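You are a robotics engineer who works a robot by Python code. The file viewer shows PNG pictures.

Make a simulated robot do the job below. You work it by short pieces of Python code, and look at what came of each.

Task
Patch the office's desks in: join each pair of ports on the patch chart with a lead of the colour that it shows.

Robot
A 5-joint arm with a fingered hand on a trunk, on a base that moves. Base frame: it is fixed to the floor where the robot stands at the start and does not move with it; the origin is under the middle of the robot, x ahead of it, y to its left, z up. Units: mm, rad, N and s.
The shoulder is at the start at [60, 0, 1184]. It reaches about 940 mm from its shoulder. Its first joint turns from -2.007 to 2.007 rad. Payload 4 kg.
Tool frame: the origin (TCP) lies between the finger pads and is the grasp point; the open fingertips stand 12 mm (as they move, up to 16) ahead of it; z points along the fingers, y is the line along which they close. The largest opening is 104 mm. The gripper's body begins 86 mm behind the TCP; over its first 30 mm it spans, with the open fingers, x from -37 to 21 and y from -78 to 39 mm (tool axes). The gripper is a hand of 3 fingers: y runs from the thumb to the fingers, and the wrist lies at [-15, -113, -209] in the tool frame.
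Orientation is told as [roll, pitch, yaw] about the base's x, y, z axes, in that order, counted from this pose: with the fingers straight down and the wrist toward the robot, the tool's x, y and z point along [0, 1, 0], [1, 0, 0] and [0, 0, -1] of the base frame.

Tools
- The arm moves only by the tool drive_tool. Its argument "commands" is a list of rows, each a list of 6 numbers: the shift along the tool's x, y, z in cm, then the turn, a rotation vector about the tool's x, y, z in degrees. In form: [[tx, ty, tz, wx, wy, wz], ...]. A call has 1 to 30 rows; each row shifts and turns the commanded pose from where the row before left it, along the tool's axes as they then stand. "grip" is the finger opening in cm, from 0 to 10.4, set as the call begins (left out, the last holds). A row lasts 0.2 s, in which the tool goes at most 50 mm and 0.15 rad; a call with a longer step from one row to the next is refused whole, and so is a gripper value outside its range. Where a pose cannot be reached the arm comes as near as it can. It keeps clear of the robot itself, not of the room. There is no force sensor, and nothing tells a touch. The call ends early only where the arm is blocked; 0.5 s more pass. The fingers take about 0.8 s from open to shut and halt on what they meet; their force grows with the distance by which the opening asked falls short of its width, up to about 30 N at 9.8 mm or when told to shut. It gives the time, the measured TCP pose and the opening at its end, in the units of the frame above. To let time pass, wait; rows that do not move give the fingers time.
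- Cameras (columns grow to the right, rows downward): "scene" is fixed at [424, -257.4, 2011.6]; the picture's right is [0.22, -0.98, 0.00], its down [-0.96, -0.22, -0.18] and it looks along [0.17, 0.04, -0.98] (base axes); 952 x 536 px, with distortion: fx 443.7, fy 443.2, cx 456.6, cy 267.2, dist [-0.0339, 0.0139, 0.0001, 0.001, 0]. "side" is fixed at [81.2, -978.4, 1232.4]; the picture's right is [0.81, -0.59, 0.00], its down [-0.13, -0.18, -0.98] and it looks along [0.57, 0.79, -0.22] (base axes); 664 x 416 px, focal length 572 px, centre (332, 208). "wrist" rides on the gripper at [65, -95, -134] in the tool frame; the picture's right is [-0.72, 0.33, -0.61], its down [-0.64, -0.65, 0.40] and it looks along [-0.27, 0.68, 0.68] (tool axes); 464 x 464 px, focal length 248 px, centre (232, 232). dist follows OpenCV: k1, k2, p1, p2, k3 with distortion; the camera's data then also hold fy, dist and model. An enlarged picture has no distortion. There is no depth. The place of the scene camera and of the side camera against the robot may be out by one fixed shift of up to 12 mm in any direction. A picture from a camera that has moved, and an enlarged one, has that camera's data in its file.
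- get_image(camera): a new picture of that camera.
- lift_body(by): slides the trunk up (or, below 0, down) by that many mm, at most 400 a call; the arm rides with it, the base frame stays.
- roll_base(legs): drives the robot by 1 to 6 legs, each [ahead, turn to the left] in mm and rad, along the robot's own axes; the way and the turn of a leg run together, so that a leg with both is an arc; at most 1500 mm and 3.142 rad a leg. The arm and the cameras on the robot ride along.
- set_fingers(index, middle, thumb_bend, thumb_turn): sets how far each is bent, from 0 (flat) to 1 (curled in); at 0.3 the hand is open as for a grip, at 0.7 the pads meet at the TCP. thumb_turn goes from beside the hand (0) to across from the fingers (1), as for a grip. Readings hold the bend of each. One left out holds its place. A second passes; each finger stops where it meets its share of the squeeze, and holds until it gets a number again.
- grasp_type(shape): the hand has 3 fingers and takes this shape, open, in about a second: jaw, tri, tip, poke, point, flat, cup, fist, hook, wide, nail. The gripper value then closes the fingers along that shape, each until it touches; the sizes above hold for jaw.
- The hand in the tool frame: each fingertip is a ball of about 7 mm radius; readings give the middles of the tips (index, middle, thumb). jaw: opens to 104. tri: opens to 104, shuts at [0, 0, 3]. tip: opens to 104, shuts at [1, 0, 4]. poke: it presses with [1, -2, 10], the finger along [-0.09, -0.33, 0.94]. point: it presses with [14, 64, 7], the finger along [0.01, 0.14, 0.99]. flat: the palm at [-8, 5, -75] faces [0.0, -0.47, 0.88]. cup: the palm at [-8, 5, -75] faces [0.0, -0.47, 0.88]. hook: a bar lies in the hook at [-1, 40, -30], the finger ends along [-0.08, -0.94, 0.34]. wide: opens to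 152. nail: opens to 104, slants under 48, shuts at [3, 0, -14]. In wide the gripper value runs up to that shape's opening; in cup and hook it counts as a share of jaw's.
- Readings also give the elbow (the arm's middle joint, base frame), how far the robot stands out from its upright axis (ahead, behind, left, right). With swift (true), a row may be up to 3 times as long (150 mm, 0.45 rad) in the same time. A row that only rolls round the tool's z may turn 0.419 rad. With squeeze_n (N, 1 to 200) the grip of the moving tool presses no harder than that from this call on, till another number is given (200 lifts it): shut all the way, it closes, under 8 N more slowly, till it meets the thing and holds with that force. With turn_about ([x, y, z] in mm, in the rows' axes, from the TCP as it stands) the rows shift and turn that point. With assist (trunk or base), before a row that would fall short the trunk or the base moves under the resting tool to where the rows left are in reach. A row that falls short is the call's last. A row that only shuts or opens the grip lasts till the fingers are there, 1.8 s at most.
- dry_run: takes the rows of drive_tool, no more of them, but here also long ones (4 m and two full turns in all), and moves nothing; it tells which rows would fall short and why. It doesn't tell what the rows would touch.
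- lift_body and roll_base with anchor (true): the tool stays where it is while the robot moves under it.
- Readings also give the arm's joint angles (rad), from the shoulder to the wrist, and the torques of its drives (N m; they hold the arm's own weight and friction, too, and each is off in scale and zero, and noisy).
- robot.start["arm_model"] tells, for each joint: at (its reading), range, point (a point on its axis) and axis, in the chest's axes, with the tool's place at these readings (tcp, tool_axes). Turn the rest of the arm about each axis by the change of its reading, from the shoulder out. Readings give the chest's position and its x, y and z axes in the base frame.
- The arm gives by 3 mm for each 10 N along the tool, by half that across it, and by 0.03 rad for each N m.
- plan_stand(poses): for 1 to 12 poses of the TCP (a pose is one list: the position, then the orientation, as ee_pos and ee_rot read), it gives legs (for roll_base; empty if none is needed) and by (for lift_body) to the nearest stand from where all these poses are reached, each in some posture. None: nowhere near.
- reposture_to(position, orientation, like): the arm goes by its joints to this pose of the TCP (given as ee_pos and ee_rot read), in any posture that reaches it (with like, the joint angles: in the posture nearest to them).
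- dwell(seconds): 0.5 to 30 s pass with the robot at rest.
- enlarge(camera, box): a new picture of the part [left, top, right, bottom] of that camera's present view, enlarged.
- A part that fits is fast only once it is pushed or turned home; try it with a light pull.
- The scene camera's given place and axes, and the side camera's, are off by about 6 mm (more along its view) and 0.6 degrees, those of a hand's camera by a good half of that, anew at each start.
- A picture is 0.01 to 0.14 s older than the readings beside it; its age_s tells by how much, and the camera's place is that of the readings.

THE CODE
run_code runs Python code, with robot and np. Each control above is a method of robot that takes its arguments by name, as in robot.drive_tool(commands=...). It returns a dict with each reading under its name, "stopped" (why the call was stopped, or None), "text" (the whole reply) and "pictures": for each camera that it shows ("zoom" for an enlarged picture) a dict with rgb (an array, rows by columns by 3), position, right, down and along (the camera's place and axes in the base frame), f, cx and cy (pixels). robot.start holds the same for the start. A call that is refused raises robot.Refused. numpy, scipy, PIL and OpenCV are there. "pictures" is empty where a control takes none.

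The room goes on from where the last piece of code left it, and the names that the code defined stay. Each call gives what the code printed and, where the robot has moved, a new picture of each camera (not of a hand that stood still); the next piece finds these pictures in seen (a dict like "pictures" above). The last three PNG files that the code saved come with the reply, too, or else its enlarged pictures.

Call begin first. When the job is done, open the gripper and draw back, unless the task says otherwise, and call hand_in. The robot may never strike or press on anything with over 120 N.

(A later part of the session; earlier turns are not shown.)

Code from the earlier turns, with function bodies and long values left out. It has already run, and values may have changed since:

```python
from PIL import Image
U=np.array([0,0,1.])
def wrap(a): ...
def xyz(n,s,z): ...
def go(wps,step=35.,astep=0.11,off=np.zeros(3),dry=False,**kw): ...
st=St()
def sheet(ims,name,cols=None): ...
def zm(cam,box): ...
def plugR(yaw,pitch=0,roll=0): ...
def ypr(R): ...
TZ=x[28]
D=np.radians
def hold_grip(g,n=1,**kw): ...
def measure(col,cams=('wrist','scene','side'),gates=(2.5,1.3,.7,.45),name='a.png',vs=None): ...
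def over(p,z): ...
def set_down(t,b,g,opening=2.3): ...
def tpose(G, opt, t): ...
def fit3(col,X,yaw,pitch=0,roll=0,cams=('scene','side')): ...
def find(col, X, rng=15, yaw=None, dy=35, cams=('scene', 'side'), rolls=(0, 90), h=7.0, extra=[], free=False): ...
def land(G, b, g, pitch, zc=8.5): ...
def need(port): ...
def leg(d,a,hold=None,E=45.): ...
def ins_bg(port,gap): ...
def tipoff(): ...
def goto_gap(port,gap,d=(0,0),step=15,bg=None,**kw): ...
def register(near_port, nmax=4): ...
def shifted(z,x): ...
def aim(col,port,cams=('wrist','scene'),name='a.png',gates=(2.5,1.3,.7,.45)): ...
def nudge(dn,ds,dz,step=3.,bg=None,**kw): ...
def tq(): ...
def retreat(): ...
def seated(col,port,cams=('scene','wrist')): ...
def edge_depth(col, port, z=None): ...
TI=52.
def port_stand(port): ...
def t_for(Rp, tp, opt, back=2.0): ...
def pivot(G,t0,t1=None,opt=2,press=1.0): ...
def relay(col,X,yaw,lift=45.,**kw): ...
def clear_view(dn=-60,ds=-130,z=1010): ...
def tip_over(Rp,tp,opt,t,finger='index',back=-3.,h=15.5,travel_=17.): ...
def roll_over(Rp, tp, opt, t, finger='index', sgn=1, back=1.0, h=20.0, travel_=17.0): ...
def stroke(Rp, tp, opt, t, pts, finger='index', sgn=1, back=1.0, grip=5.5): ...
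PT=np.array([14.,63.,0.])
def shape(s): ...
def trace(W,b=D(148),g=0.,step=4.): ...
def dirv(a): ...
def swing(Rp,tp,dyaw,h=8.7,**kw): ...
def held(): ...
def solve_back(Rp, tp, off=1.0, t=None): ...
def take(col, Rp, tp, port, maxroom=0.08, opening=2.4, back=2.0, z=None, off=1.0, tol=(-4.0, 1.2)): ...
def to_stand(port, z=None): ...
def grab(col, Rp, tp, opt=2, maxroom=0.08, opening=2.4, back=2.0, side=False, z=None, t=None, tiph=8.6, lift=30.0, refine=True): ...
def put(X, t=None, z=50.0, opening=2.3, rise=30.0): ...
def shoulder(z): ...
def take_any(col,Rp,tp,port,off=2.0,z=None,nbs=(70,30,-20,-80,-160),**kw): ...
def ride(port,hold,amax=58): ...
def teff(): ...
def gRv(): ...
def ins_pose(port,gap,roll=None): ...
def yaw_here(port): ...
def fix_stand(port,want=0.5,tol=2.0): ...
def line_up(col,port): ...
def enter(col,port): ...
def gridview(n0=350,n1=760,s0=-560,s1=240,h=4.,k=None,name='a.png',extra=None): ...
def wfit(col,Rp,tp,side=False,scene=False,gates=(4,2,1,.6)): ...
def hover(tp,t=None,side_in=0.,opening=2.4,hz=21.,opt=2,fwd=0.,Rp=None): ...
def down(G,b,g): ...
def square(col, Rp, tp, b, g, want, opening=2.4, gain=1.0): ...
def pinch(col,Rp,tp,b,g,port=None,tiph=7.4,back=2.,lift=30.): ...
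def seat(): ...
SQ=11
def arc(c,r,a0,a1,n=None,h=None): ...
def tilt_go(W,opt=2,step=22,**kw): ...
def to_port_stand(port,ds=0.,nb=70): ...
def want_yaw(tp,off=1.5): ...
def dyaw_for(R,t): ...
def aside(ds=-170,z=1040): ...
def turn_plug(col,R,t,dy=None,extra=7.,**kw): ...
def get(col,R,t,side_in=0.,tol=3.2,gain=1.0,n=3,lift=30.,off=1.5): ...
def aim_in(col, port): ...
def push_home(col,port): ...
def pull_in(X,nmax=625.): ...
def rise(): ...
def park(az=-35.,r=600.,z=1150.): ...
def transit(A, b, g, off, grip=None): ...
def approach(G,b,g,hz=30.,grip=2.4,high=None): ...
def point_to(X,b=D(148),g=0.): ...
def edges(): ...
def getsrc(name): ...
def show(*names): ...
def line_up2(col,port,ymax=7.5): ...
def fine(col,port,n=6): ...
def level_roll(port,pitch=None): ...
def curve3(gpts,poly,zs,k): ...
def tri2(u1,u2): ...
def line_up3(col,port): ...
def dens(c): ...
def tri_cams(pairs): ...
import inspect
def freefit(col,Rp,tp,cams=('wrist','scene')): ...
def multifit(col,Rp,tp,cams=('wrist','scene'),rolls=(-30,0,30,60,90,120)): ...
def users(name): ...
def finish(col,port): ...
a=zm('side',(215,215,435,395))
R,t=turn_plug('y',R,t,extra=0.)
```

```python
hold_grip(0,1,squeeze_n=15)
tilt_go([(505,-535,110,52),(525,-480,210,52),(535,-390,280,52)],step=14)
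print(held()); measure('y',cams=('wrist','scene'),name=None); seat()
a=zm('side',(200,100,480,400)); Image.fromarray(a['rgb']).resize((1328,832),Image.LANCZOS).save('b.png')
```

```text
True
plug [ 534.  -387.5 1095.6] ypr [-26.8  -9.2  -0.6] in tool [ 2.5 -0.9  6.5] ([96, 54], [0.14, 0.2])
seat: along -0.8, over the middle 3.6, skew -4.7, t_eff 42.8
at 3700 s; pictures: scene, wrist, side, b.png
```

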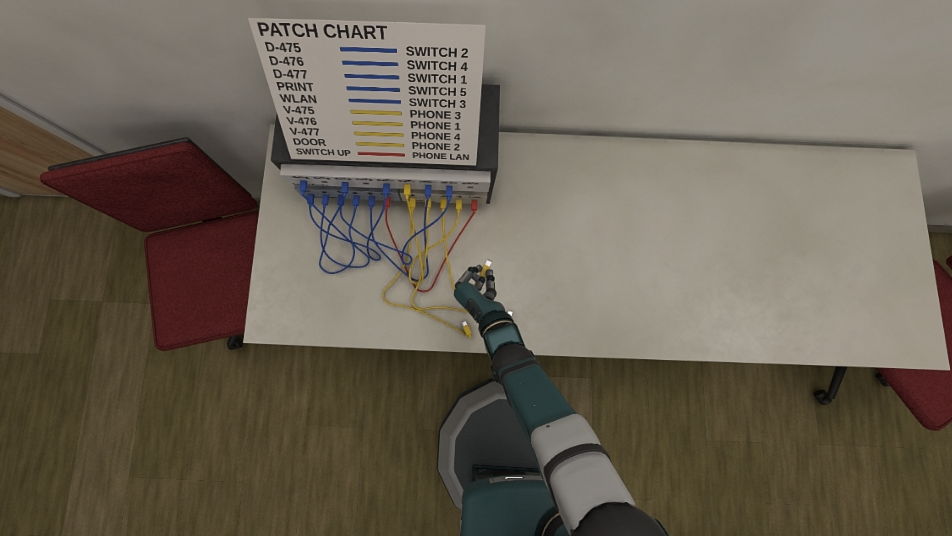

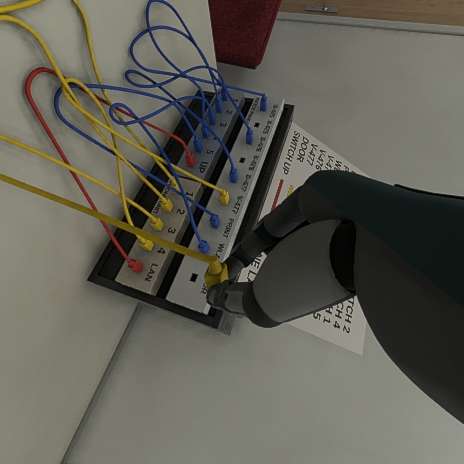

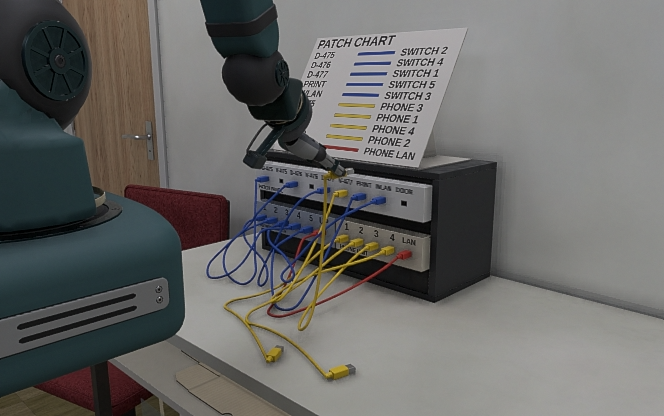

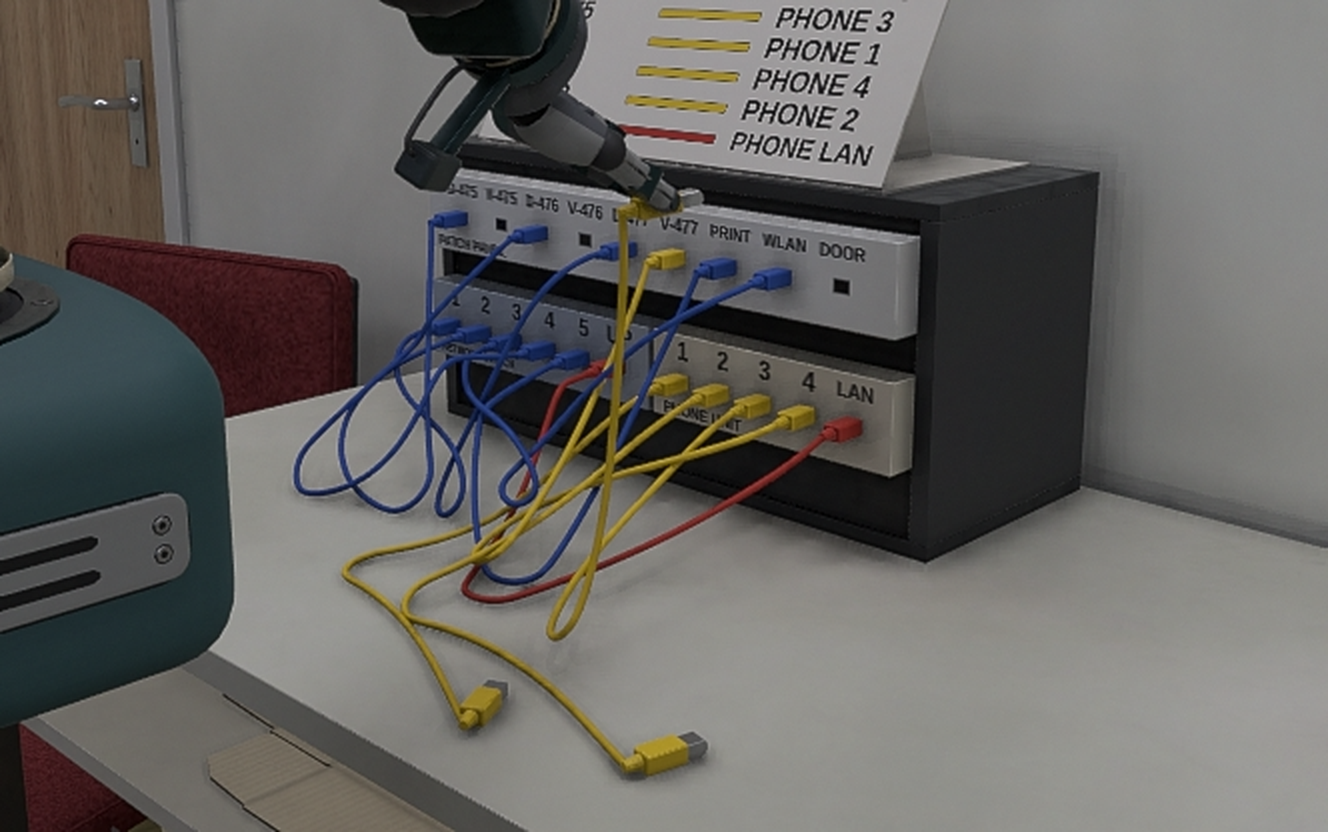

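```python
robot.dwell(seconds=1.0)
measure('y',cams=('wrist','scene','side'),name='a.png'); print(seat(), st.r['opening'])
```

```text
plug [ 534.3 -386.9 1093.5] ypr [-28.2 -11.9   0.6] in tool [ 4.  -0.2  7.8] ([107, 55, 112], [0.18, 0.16, 0.14])
seat: along -0.2, over the middle 5.6, skew -6.1, t_eff 40.0
(np.float64(-0.2098062560124124), np.float64(5.618894988048913), np.float64(-6.10186177649661)) 7.8
at 3703 s; pictures: scene, wrist, side, a.png
```

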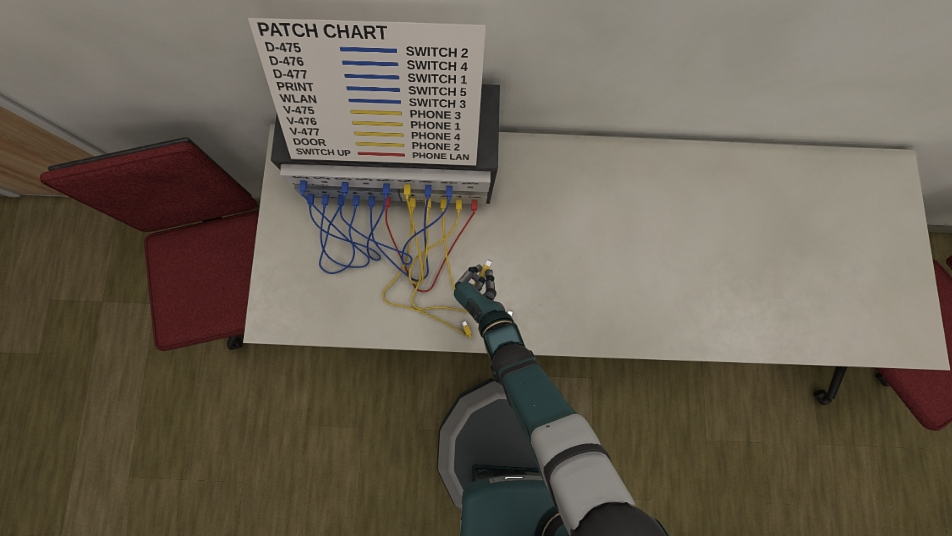

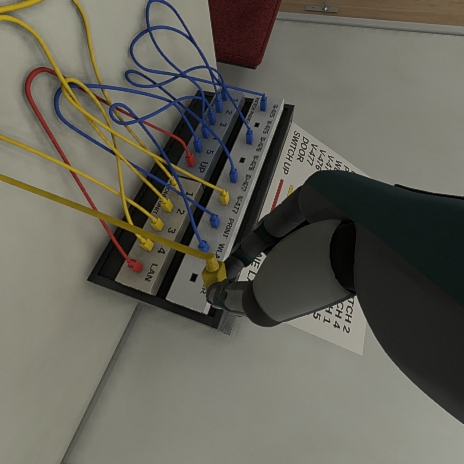

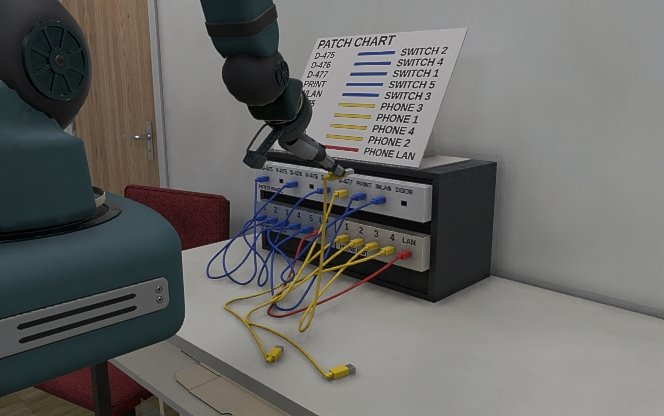

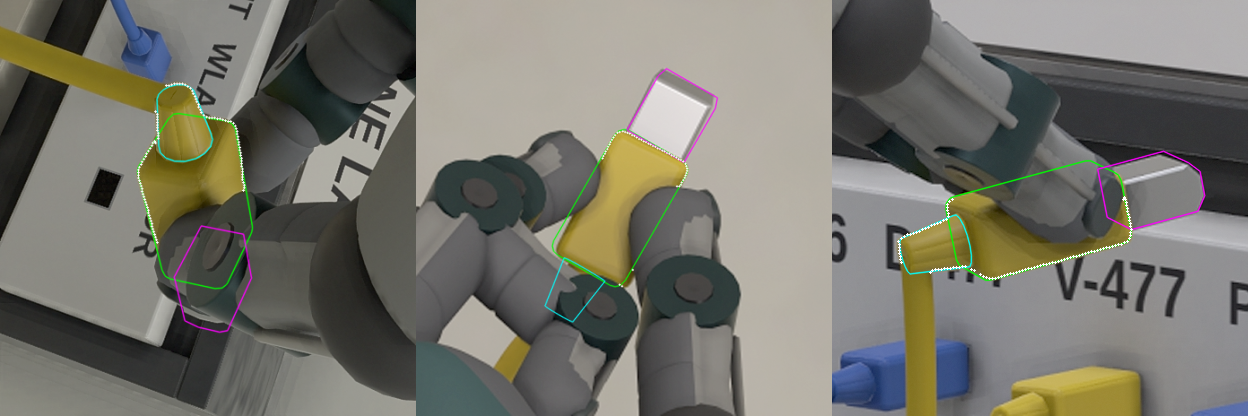

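```python
tilt_go([(535,-450,150,52),(530,-505,40,52)],step=42)
print(held(), st.r['opening'])
tilt_go([(530,-510,17,52)],step=10)
print(held(), st.r['opening'])
measure('y',cams=('wrist','scene'),name='a.png'); print(seat())
```

```text
True 7.9
False 6.6
plug [ 534.1 -510.2  825.4] ypr [-45.8   0.2  -1.5] in tool [ 9.8  1.5 14.4] ([142, 36], [0.15, 0.35])
seat: along -4.3, over the middle 14.9, skew -11.1, t_eff 52.7
(np.float64(-4.304049838677636), np.float64(14.910615491256944), np.float64(-11.064103102157787))
at 3706 s; pictures: scene, wrist, side, a.png
```

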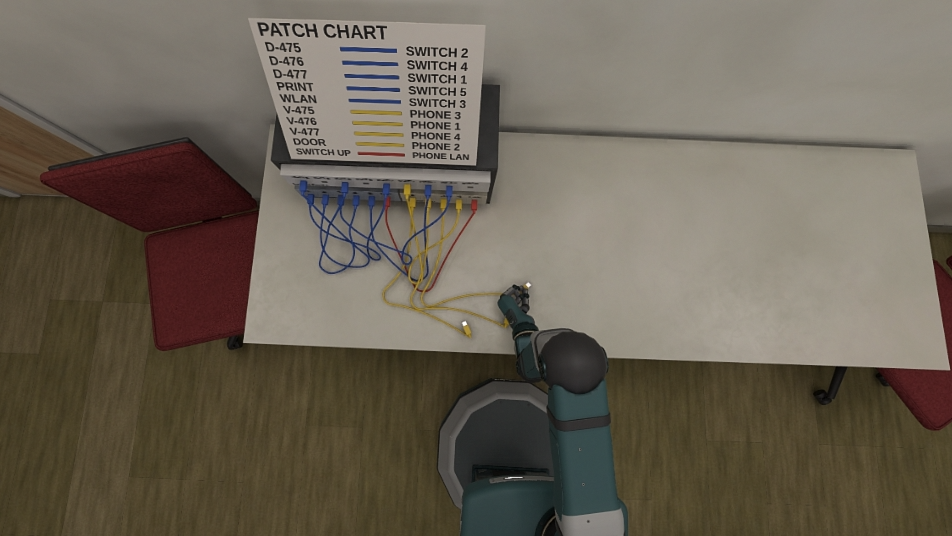

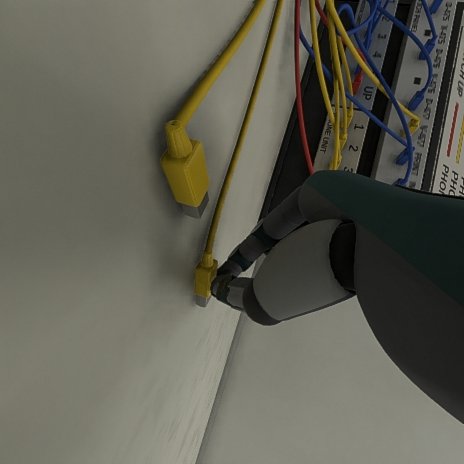

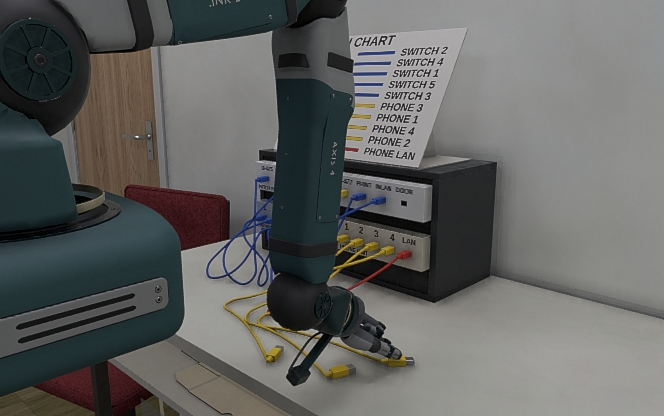

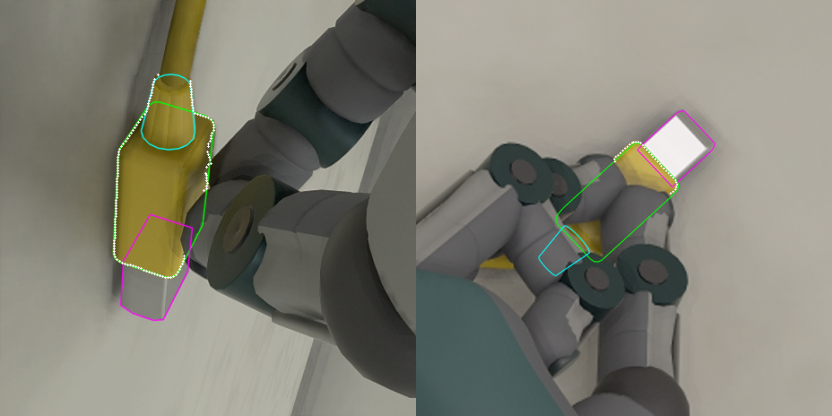

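```python
st.holding=False
Rp,tp=st.plug
hold_grip(2.4,2,squeeze_n=SQ)
tilt_go([(530,-510,45,52)],step=8)
R,t=wfit('y',plugR(D(-45.8)),xyz(534.1,-510.2,TZ+5.9),scene=True); print('want',want_yaw(t))
def get2(col,R,t,tol=3.2,n=3,back=7.,lift=30.,tiph=7.3,off=1.5):
    dy=np.degrees(wrap(D(want_yaw(t,off)-ypr(R)[0]))); assert abs(dy)<22,dy
    b,g,y=hover(t,fwd=9 if abs(dy)>tol else 0,Rp=R); R2,t2=wfit(col,R,t)
    if st.nfit<60 or np.linalg.norm(t2-t)>4.5: sheet(st.pims,'a.png'); raise RuntimeError('plug not where expected')
    t=(t+t2)/2
    for i in range(n):
        dy=np.degrees(wrap(D(want_yaw(t,off)-ypr(R)[0])))
        if abs(dy)<tol: break
        R,t=square(col,R,t,b,g,ypr(R)[0]+dy); R,t=wfit(col,R,t,scene=True); b,g,y=tpose(t,2,TI)
    dy=np.degrees(wrap(D(want_yaw(t,off)-ypr(R)[0]))); st.last=(R,t,b,g)
    if abs(dy)>tol+2: sheet(st.pims[-2:],'a.png'); raise RuntimeError('not square %.1f'%dy)
    st.pims=st.pims[-1:]; pinch(col,R,t,b,g,lift=lift,back=back,tiph=tiph); sheet(st.pims,'b.png')
get2('y',R,t)
```

```text
wfit [ 538.72 -507.23  825.83] [-50.24  -6.8    0.36] [11, 23]
want -33.31564575439324
hand yaw -35.7
wfit [ 549.46 -504.59  826.38] [-60.99  -8.34   2.13] [154]
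Traceback (most recent call last):
  File "code300", line 18, in <module>
    get2('y',R,t)
    ~~~~^^^^^^^^^
  File "code300", line 9, in get2
    if st.nfit<60 or np.linalg.norm(t2-t)>4.5: sheet(st.pims,'a.png'); raise RuntimeError('plug not where expected')
                                                                       ^^^^^^^^^^^^^^^^^^^^^^^^^^^^^^^^^^^^^^^^^^^^^
RuntimeError: plug not where expected
at 3709 s; pictures: scene, wrist, side, a.png
```

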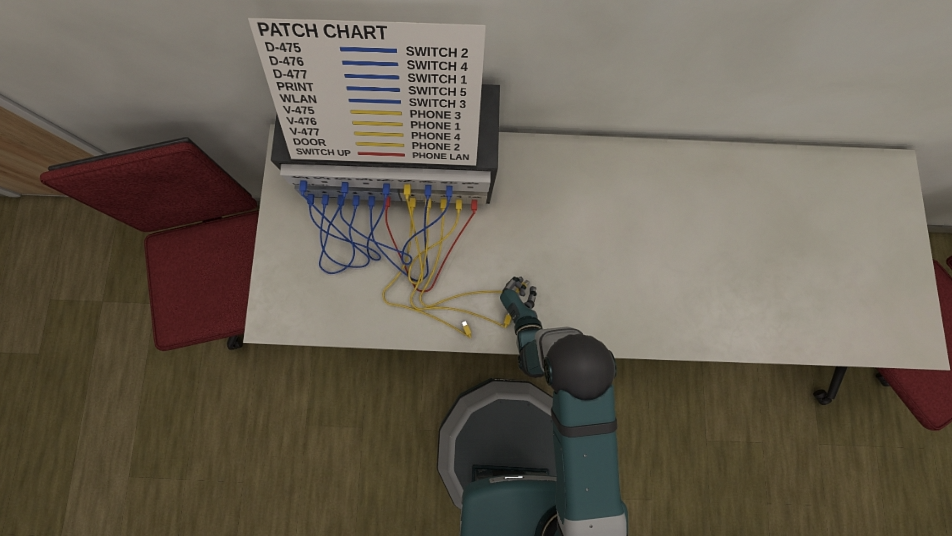

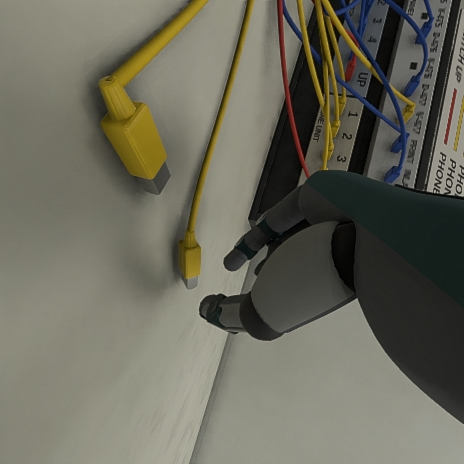

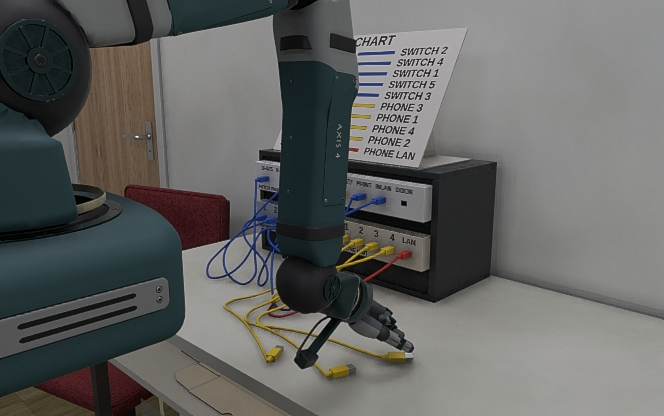

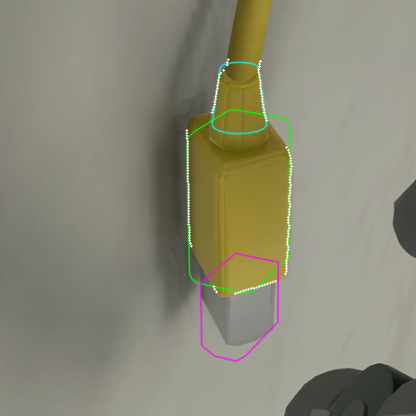

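```python
go([(st.p+U*40,None,None)],step=12); aside()
R,t=find('y',xyz(548,-505,TZ+7),rng=25,yaw=-65,dy=40,cams=('scene','side'),rolls=(0,90))
print('want',want_yaw(t), dyaw_for(R,t)[0]); sheet(st.fims,'b.png')
o=gridview(350,760,-620,0,name='a.png')
```

```text
found y [ 539.65 -504.86  829.2 ] ypr [-45.14   0.45  58.7 ] det 0.94 n [117, 250] score 293
want -33.05151709556023 12.461629258481228
at 3716 s; pictures: scene, wrist, side, b.png, a.png
```

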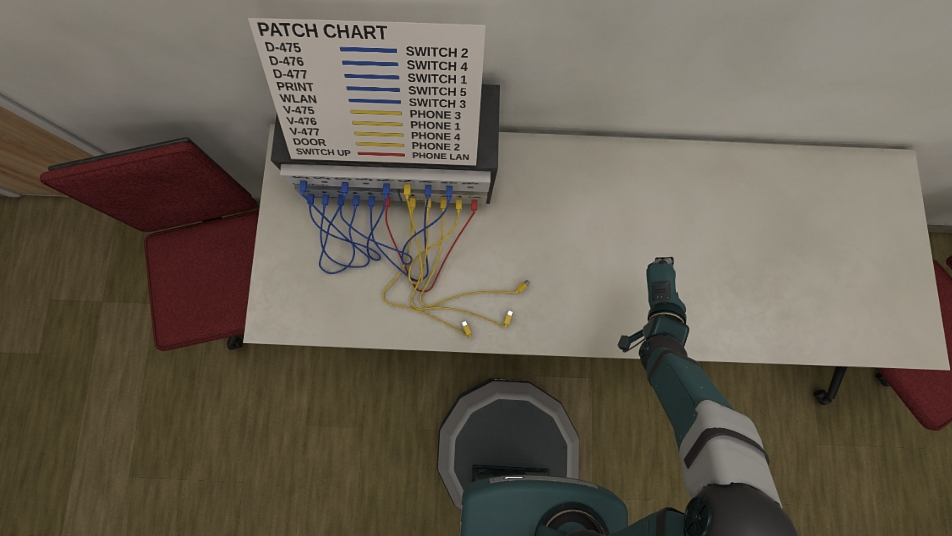

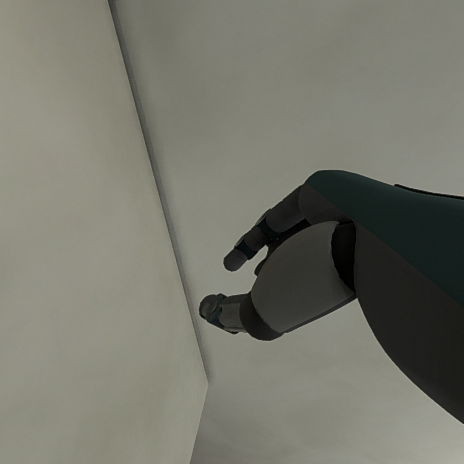

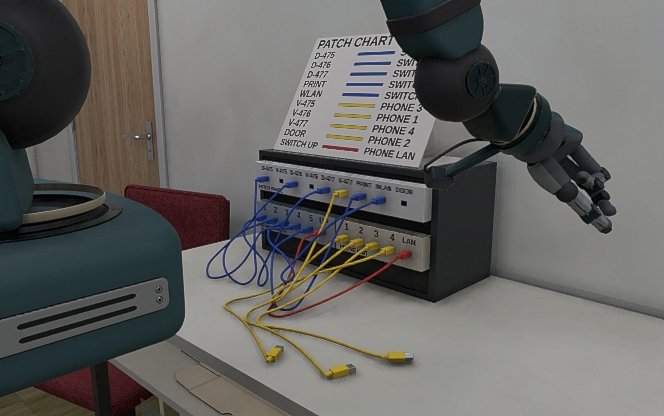

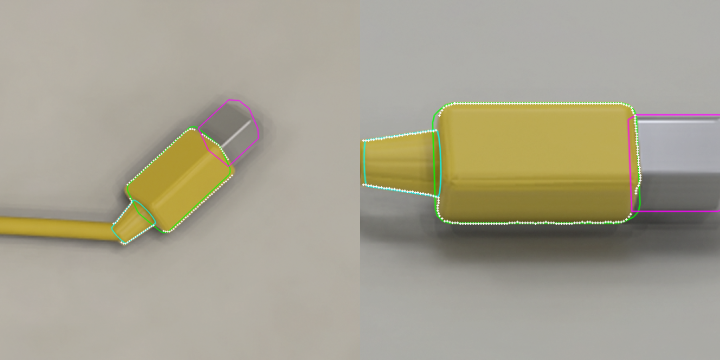

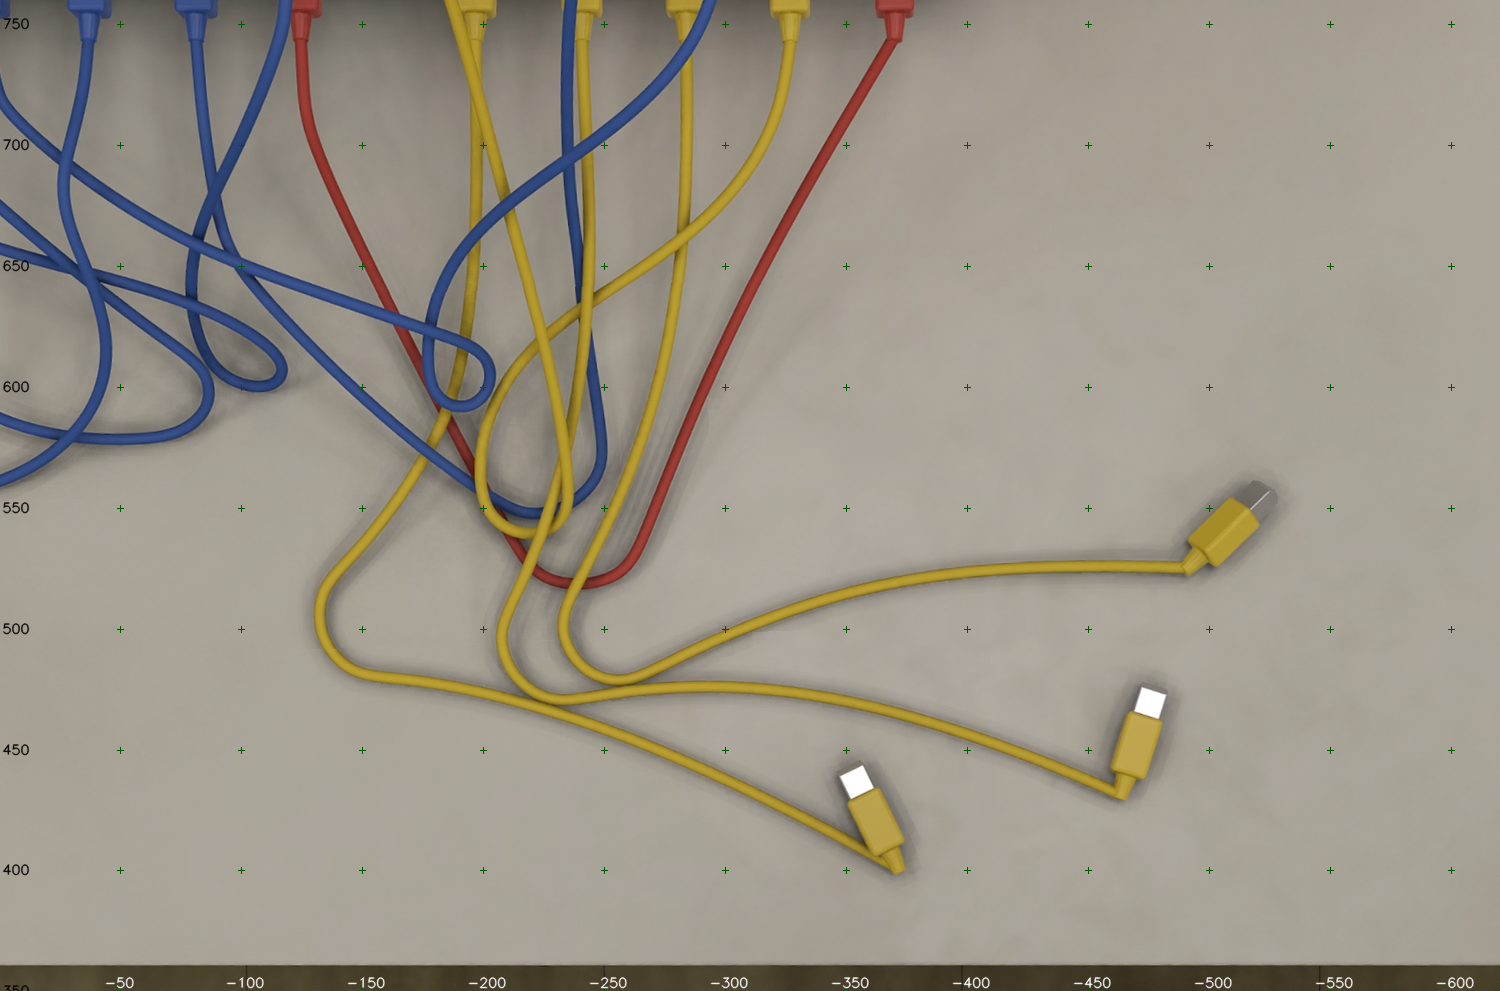

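```python
show('roll_over'); show('point_to'); show('approach'); show('down'); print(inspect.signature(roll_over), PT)
R2,t2=multifit('y',R,t,cams=('side','scene'),rolls=(-60,-40,30,60))
```

```text
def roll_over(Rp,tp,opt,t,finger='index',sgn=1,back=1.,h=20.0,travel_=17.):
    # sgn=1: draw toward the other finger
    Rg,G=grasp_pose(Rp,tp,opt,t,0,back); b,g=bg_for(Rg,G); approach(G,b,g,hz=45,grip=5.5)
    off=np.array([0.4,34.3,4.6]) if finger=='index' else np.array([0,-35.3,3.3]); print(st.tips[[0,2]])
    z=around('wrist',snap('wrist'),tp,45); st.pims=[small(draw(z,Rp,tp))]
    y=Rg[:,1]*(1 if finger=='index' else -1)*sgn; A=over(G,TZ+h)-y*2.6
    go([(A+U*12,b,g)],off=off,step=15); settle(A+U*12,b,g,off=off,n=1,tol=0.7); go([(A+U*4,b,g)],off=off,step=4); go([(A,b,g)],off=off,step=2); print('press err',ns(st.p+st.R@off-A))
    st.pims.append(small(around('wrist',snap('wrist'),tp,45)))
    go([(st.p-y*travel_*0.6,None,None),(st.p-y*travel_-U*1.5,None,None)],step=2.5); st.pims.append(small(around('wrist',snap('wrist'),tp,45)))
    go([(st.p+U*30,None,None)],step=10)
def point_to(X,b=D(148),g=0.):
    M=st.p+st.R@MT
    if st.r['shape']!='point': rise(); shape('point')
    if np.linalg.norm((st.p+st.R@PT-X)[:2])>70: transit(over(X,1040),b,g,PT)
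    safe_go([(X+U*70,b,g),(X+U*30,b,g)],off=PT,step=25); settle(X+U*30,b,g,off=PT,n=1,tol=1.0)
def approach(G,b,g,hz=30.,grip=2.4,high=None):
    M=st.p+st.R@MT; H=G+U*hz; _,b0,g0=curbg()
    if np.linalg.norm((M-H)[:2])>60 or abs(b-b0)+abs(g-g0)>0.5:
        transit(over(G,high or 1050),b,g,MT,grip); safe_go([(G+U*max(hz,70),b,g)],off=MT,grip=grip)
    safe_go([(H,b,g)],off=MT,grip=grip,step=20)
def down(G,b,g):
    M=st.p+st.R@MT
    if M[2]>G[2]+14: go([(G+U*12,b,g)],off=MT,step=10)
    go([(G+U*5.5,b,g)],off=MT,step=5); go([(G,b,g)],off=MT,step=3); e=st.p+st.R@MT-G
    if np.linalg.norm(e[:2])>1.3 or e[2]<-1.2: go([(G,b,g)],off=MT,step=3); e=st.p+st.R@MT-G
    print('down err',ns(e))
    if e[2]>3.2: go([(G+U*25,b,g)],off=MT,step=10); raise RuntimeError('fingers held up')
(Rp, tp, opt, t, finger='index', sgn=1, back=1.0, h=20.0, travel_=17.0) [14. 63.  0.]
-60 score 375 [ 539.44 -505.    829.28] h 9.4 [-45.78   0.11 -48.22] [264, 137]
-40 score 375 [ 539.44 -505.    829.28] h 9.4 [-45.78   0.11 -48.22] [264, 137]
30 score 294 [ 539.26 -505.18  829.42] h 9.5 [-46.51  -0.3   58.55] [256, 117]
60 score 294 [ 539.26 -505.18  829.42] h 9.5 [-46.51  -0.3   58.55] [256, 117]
at 3716 s; pictures: a.png, b.png
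```

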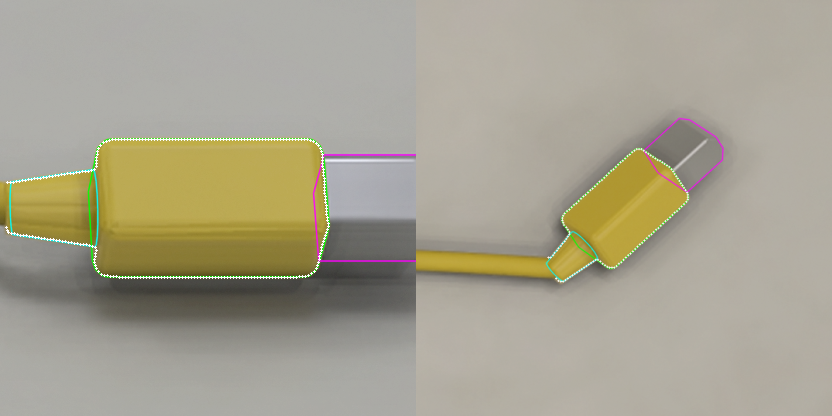

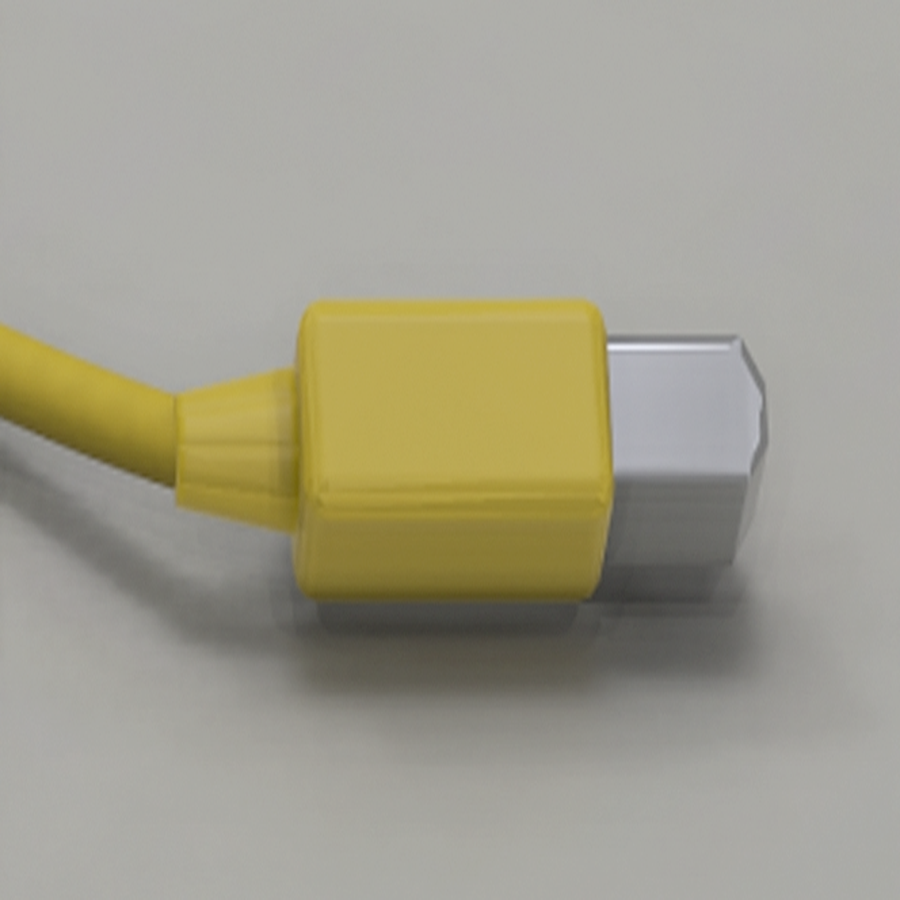

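```python
Lf=dirv(D(ypr(R2)[0]+90)); C_=over(t2,TZ+18.0)
trace([C_+Lf*22,C_+Lf*10,C_+Lf*1.0],step=3.)
aside()
R,t=find('y',t2-Lf*7,rng=18,yaw=-45,dy=40,cams=('scene','side'),rolls=(0,90,-45))
print('want',want_yaw(t), dyaw_for(R,t)[0]); sheet(st.fims,'b.png')
```

```text
down err [-0.66 -0.11  0.97]
found y [ 534.37 -509.37  825.72] ypr [-48.05  -0.04  -0.76] det 0.94 n [133, 267] score 367
want -33.482387489073034 15.009045199450673
at 3733 s; pictures: scene, wrist, side, b.png
```

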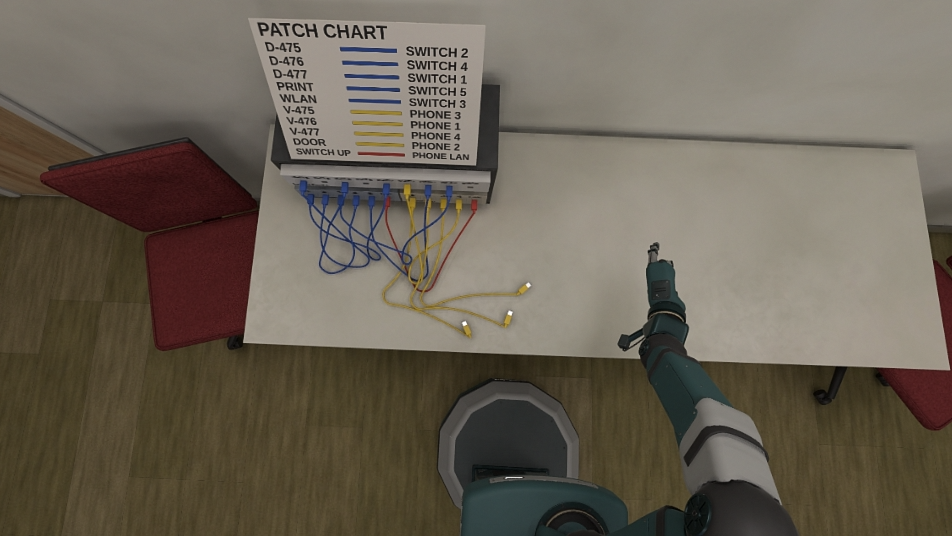

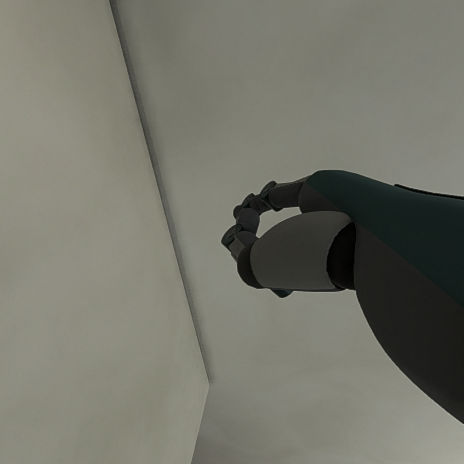

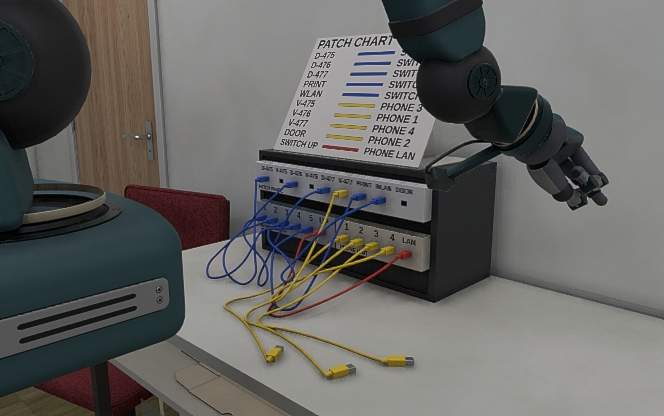

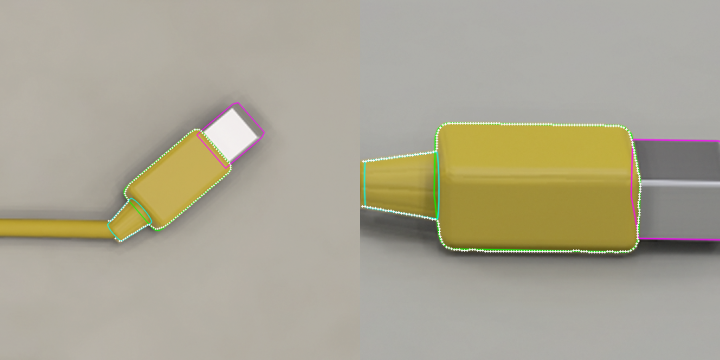

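```python
get2('y',R,t,lift=20.)
print(st.r['opening'], st.tips)
```

```text
hand yaw -35.8
wfit [ 535.45 -509.44  825.84] [-48.47  -0.21  -0.32] [195]
down err [-0.1   0.87  0.15]
wfit [ 542.24 -503.62  826.12] [-33.9   -0.66   0.22] [176]
wfit [ 538.85 -503.99  826.85] [-32.66   0.35  -0.18] [176, 59]
err [-1.42 -1.15 -0.13]
plug [ 537.8 -503.2  845.3] ypr [-33.3   1.1  -0.9] in tool [-2.2  1.4  9.7] ([78, 68], [0.17, 0.08])
seat: along -6.5, over the middle 1.9, skew 0.7, t_eff 53.2
12.2 [[  0.4  14.5   4.1]
 [ -8.5  -2.6 -56. ]
 [ -0.1 -12.1   2.6]]
at 3748 s; pictures: scene, wrist, side, b.png
```

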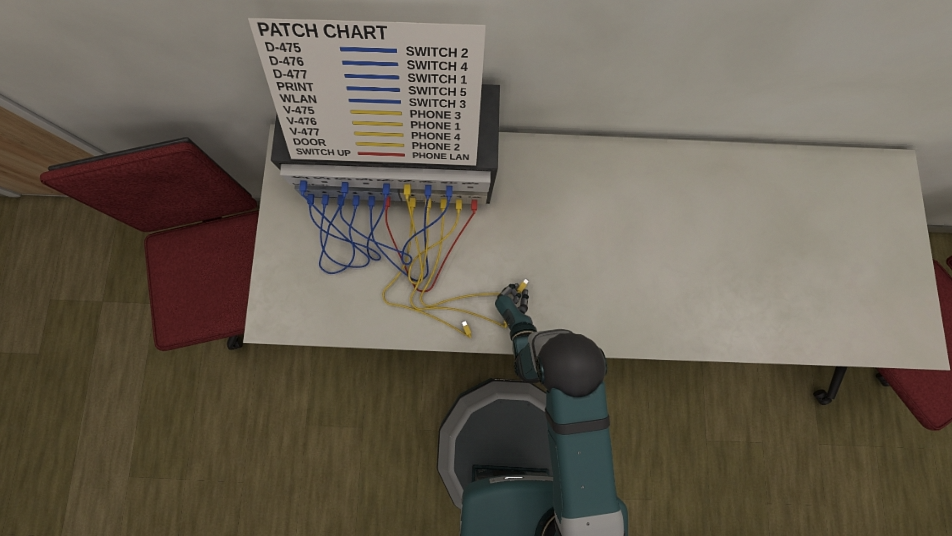

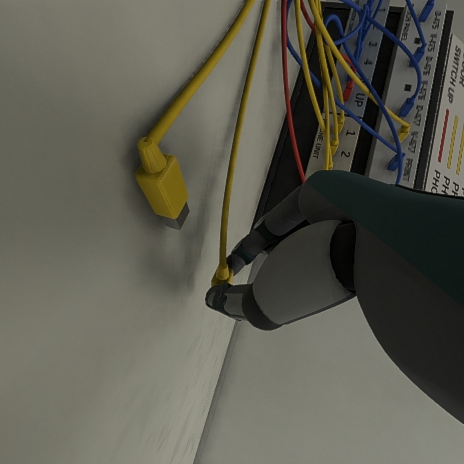

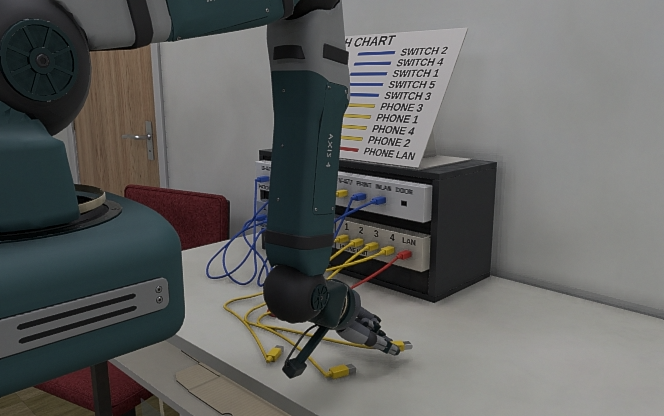

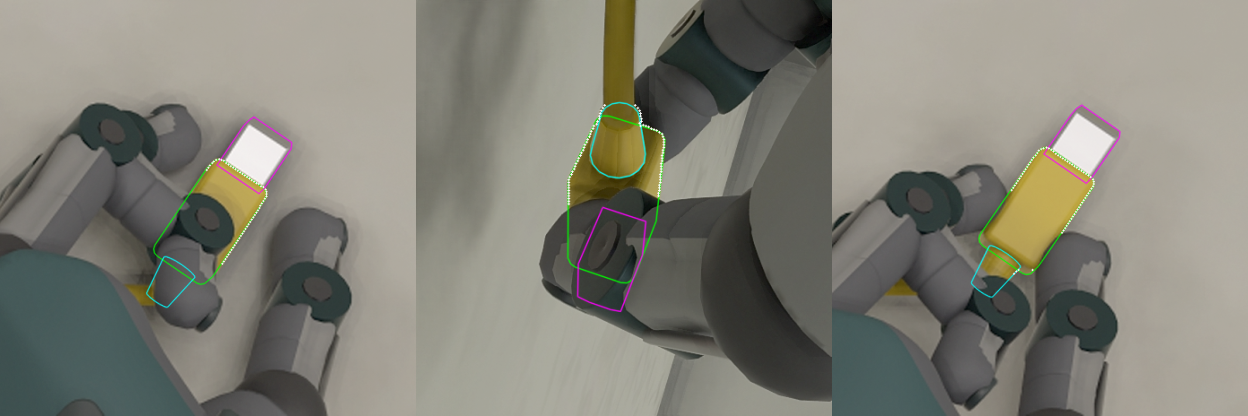

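```python
hold_grip(0,2,squeeze_n=18); print(st.r['opening'], st.tips[[0,2]], st.r['bend'])
measure('y',cams=('wrist','scene','side'),name='a.png'); seat()
print(st.r['text'][:600])
```

```text
12.5 [[ -0.5  13.2   3.9]
 [ -0.1 -12.1   2.6]] [0.65, 1.0, 0.67, 1.0]
plug [ 538.  -503.2  845.7] ypr [-33.2  -1.1  -0.7] in tool [-2.5  1.4  9.2] ([64, 65, 70], [0.18, 0.08, 0.11])
seat: along -6.0, over the middle 2.1, skew 0.9, t_eff 51.0
time_s: 3748.2
ee_pos: [608.2, -400.4, 849.4]
ee_rot: [-0.909, -0.003, 1.15]
opening: 12.5
shape: tip
bend: [0.65, 1.0, 0.67, 1.0]
fingertips: [[-0.5, 13.2, 3.9], [-7.8, -1.9, -58.4], [-0.1, -12.1, 2.6]]
joint angles: [-0.185, 1.169, 0.0, 2.122, 0.0, -1.208, -1.131]
joint torques: [-0.12, -16.16, -0.45, 0.1, 0.09, -0.91, 0.05]
elbow: [432.5, -436.1, 1348.9]
joints allow a turn about the tool's z of: [0.0, 0.0]
trunk travel left (down, up): [-764.0, 226.0]
robot x, y, heading: [66.5, -554.0, 0.158]
stands out: [579.0, 286.0, 326.0, 326.0]
chest position: [67.0, -554.8, 1248.8]
chest axes: [[0.9
at 3748 s; pictures: scene, wrist, side, a.png
```

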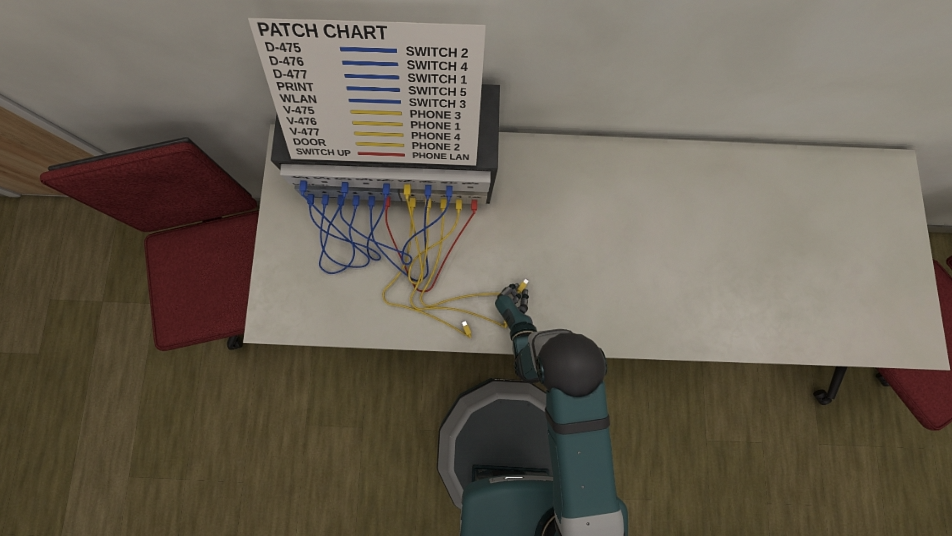

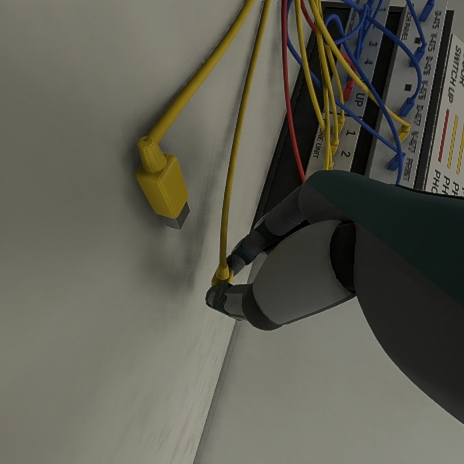

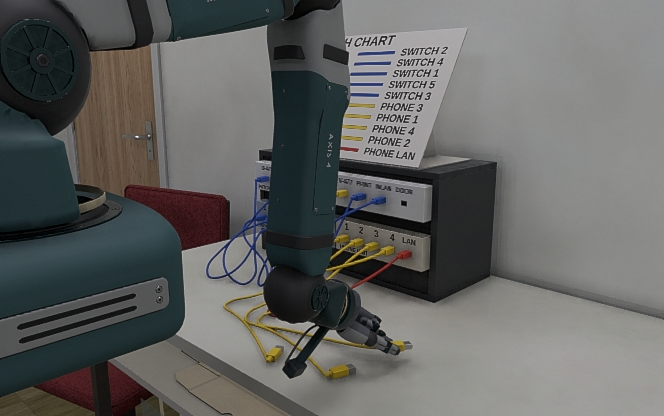

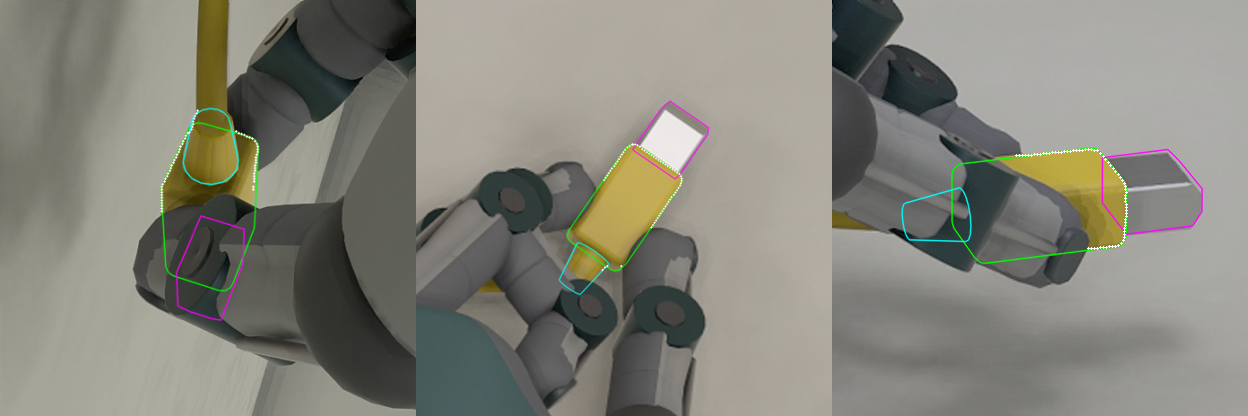

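```python
tilt_go([(535,-470,90,52),(525,-410,150,52)],step=22)
print(st.r['opening']); measure('y',cams=('wrist','scene'),name=None); seat()
robot.dwell(seconds=1.5); measure('y',cams=('wrist','scene'),name='a.png'); seat()
```

```text
12.5
plug [ 531.7 -410.5  968.4] ypr [-24.8   0.8  -2.8] in tool [-2.   1.6  9.9] ([80, 82], [0.14, 0.2])
seat: along -7.1, over the middle 2.1, skew -0.9, t_eff 53.0
plug [ 532.2 -410.3  968.2] ypr [-24.5   0.7  -2.8] in tool [-2.   1.9 10.3] ([82, 82], [0.14, 0.17])
seat: along -7.5, over the middle 2.3, skew -0.6, t_eff 52.9
at 3752 s; pictures: scene, wrist, side, a.png
```

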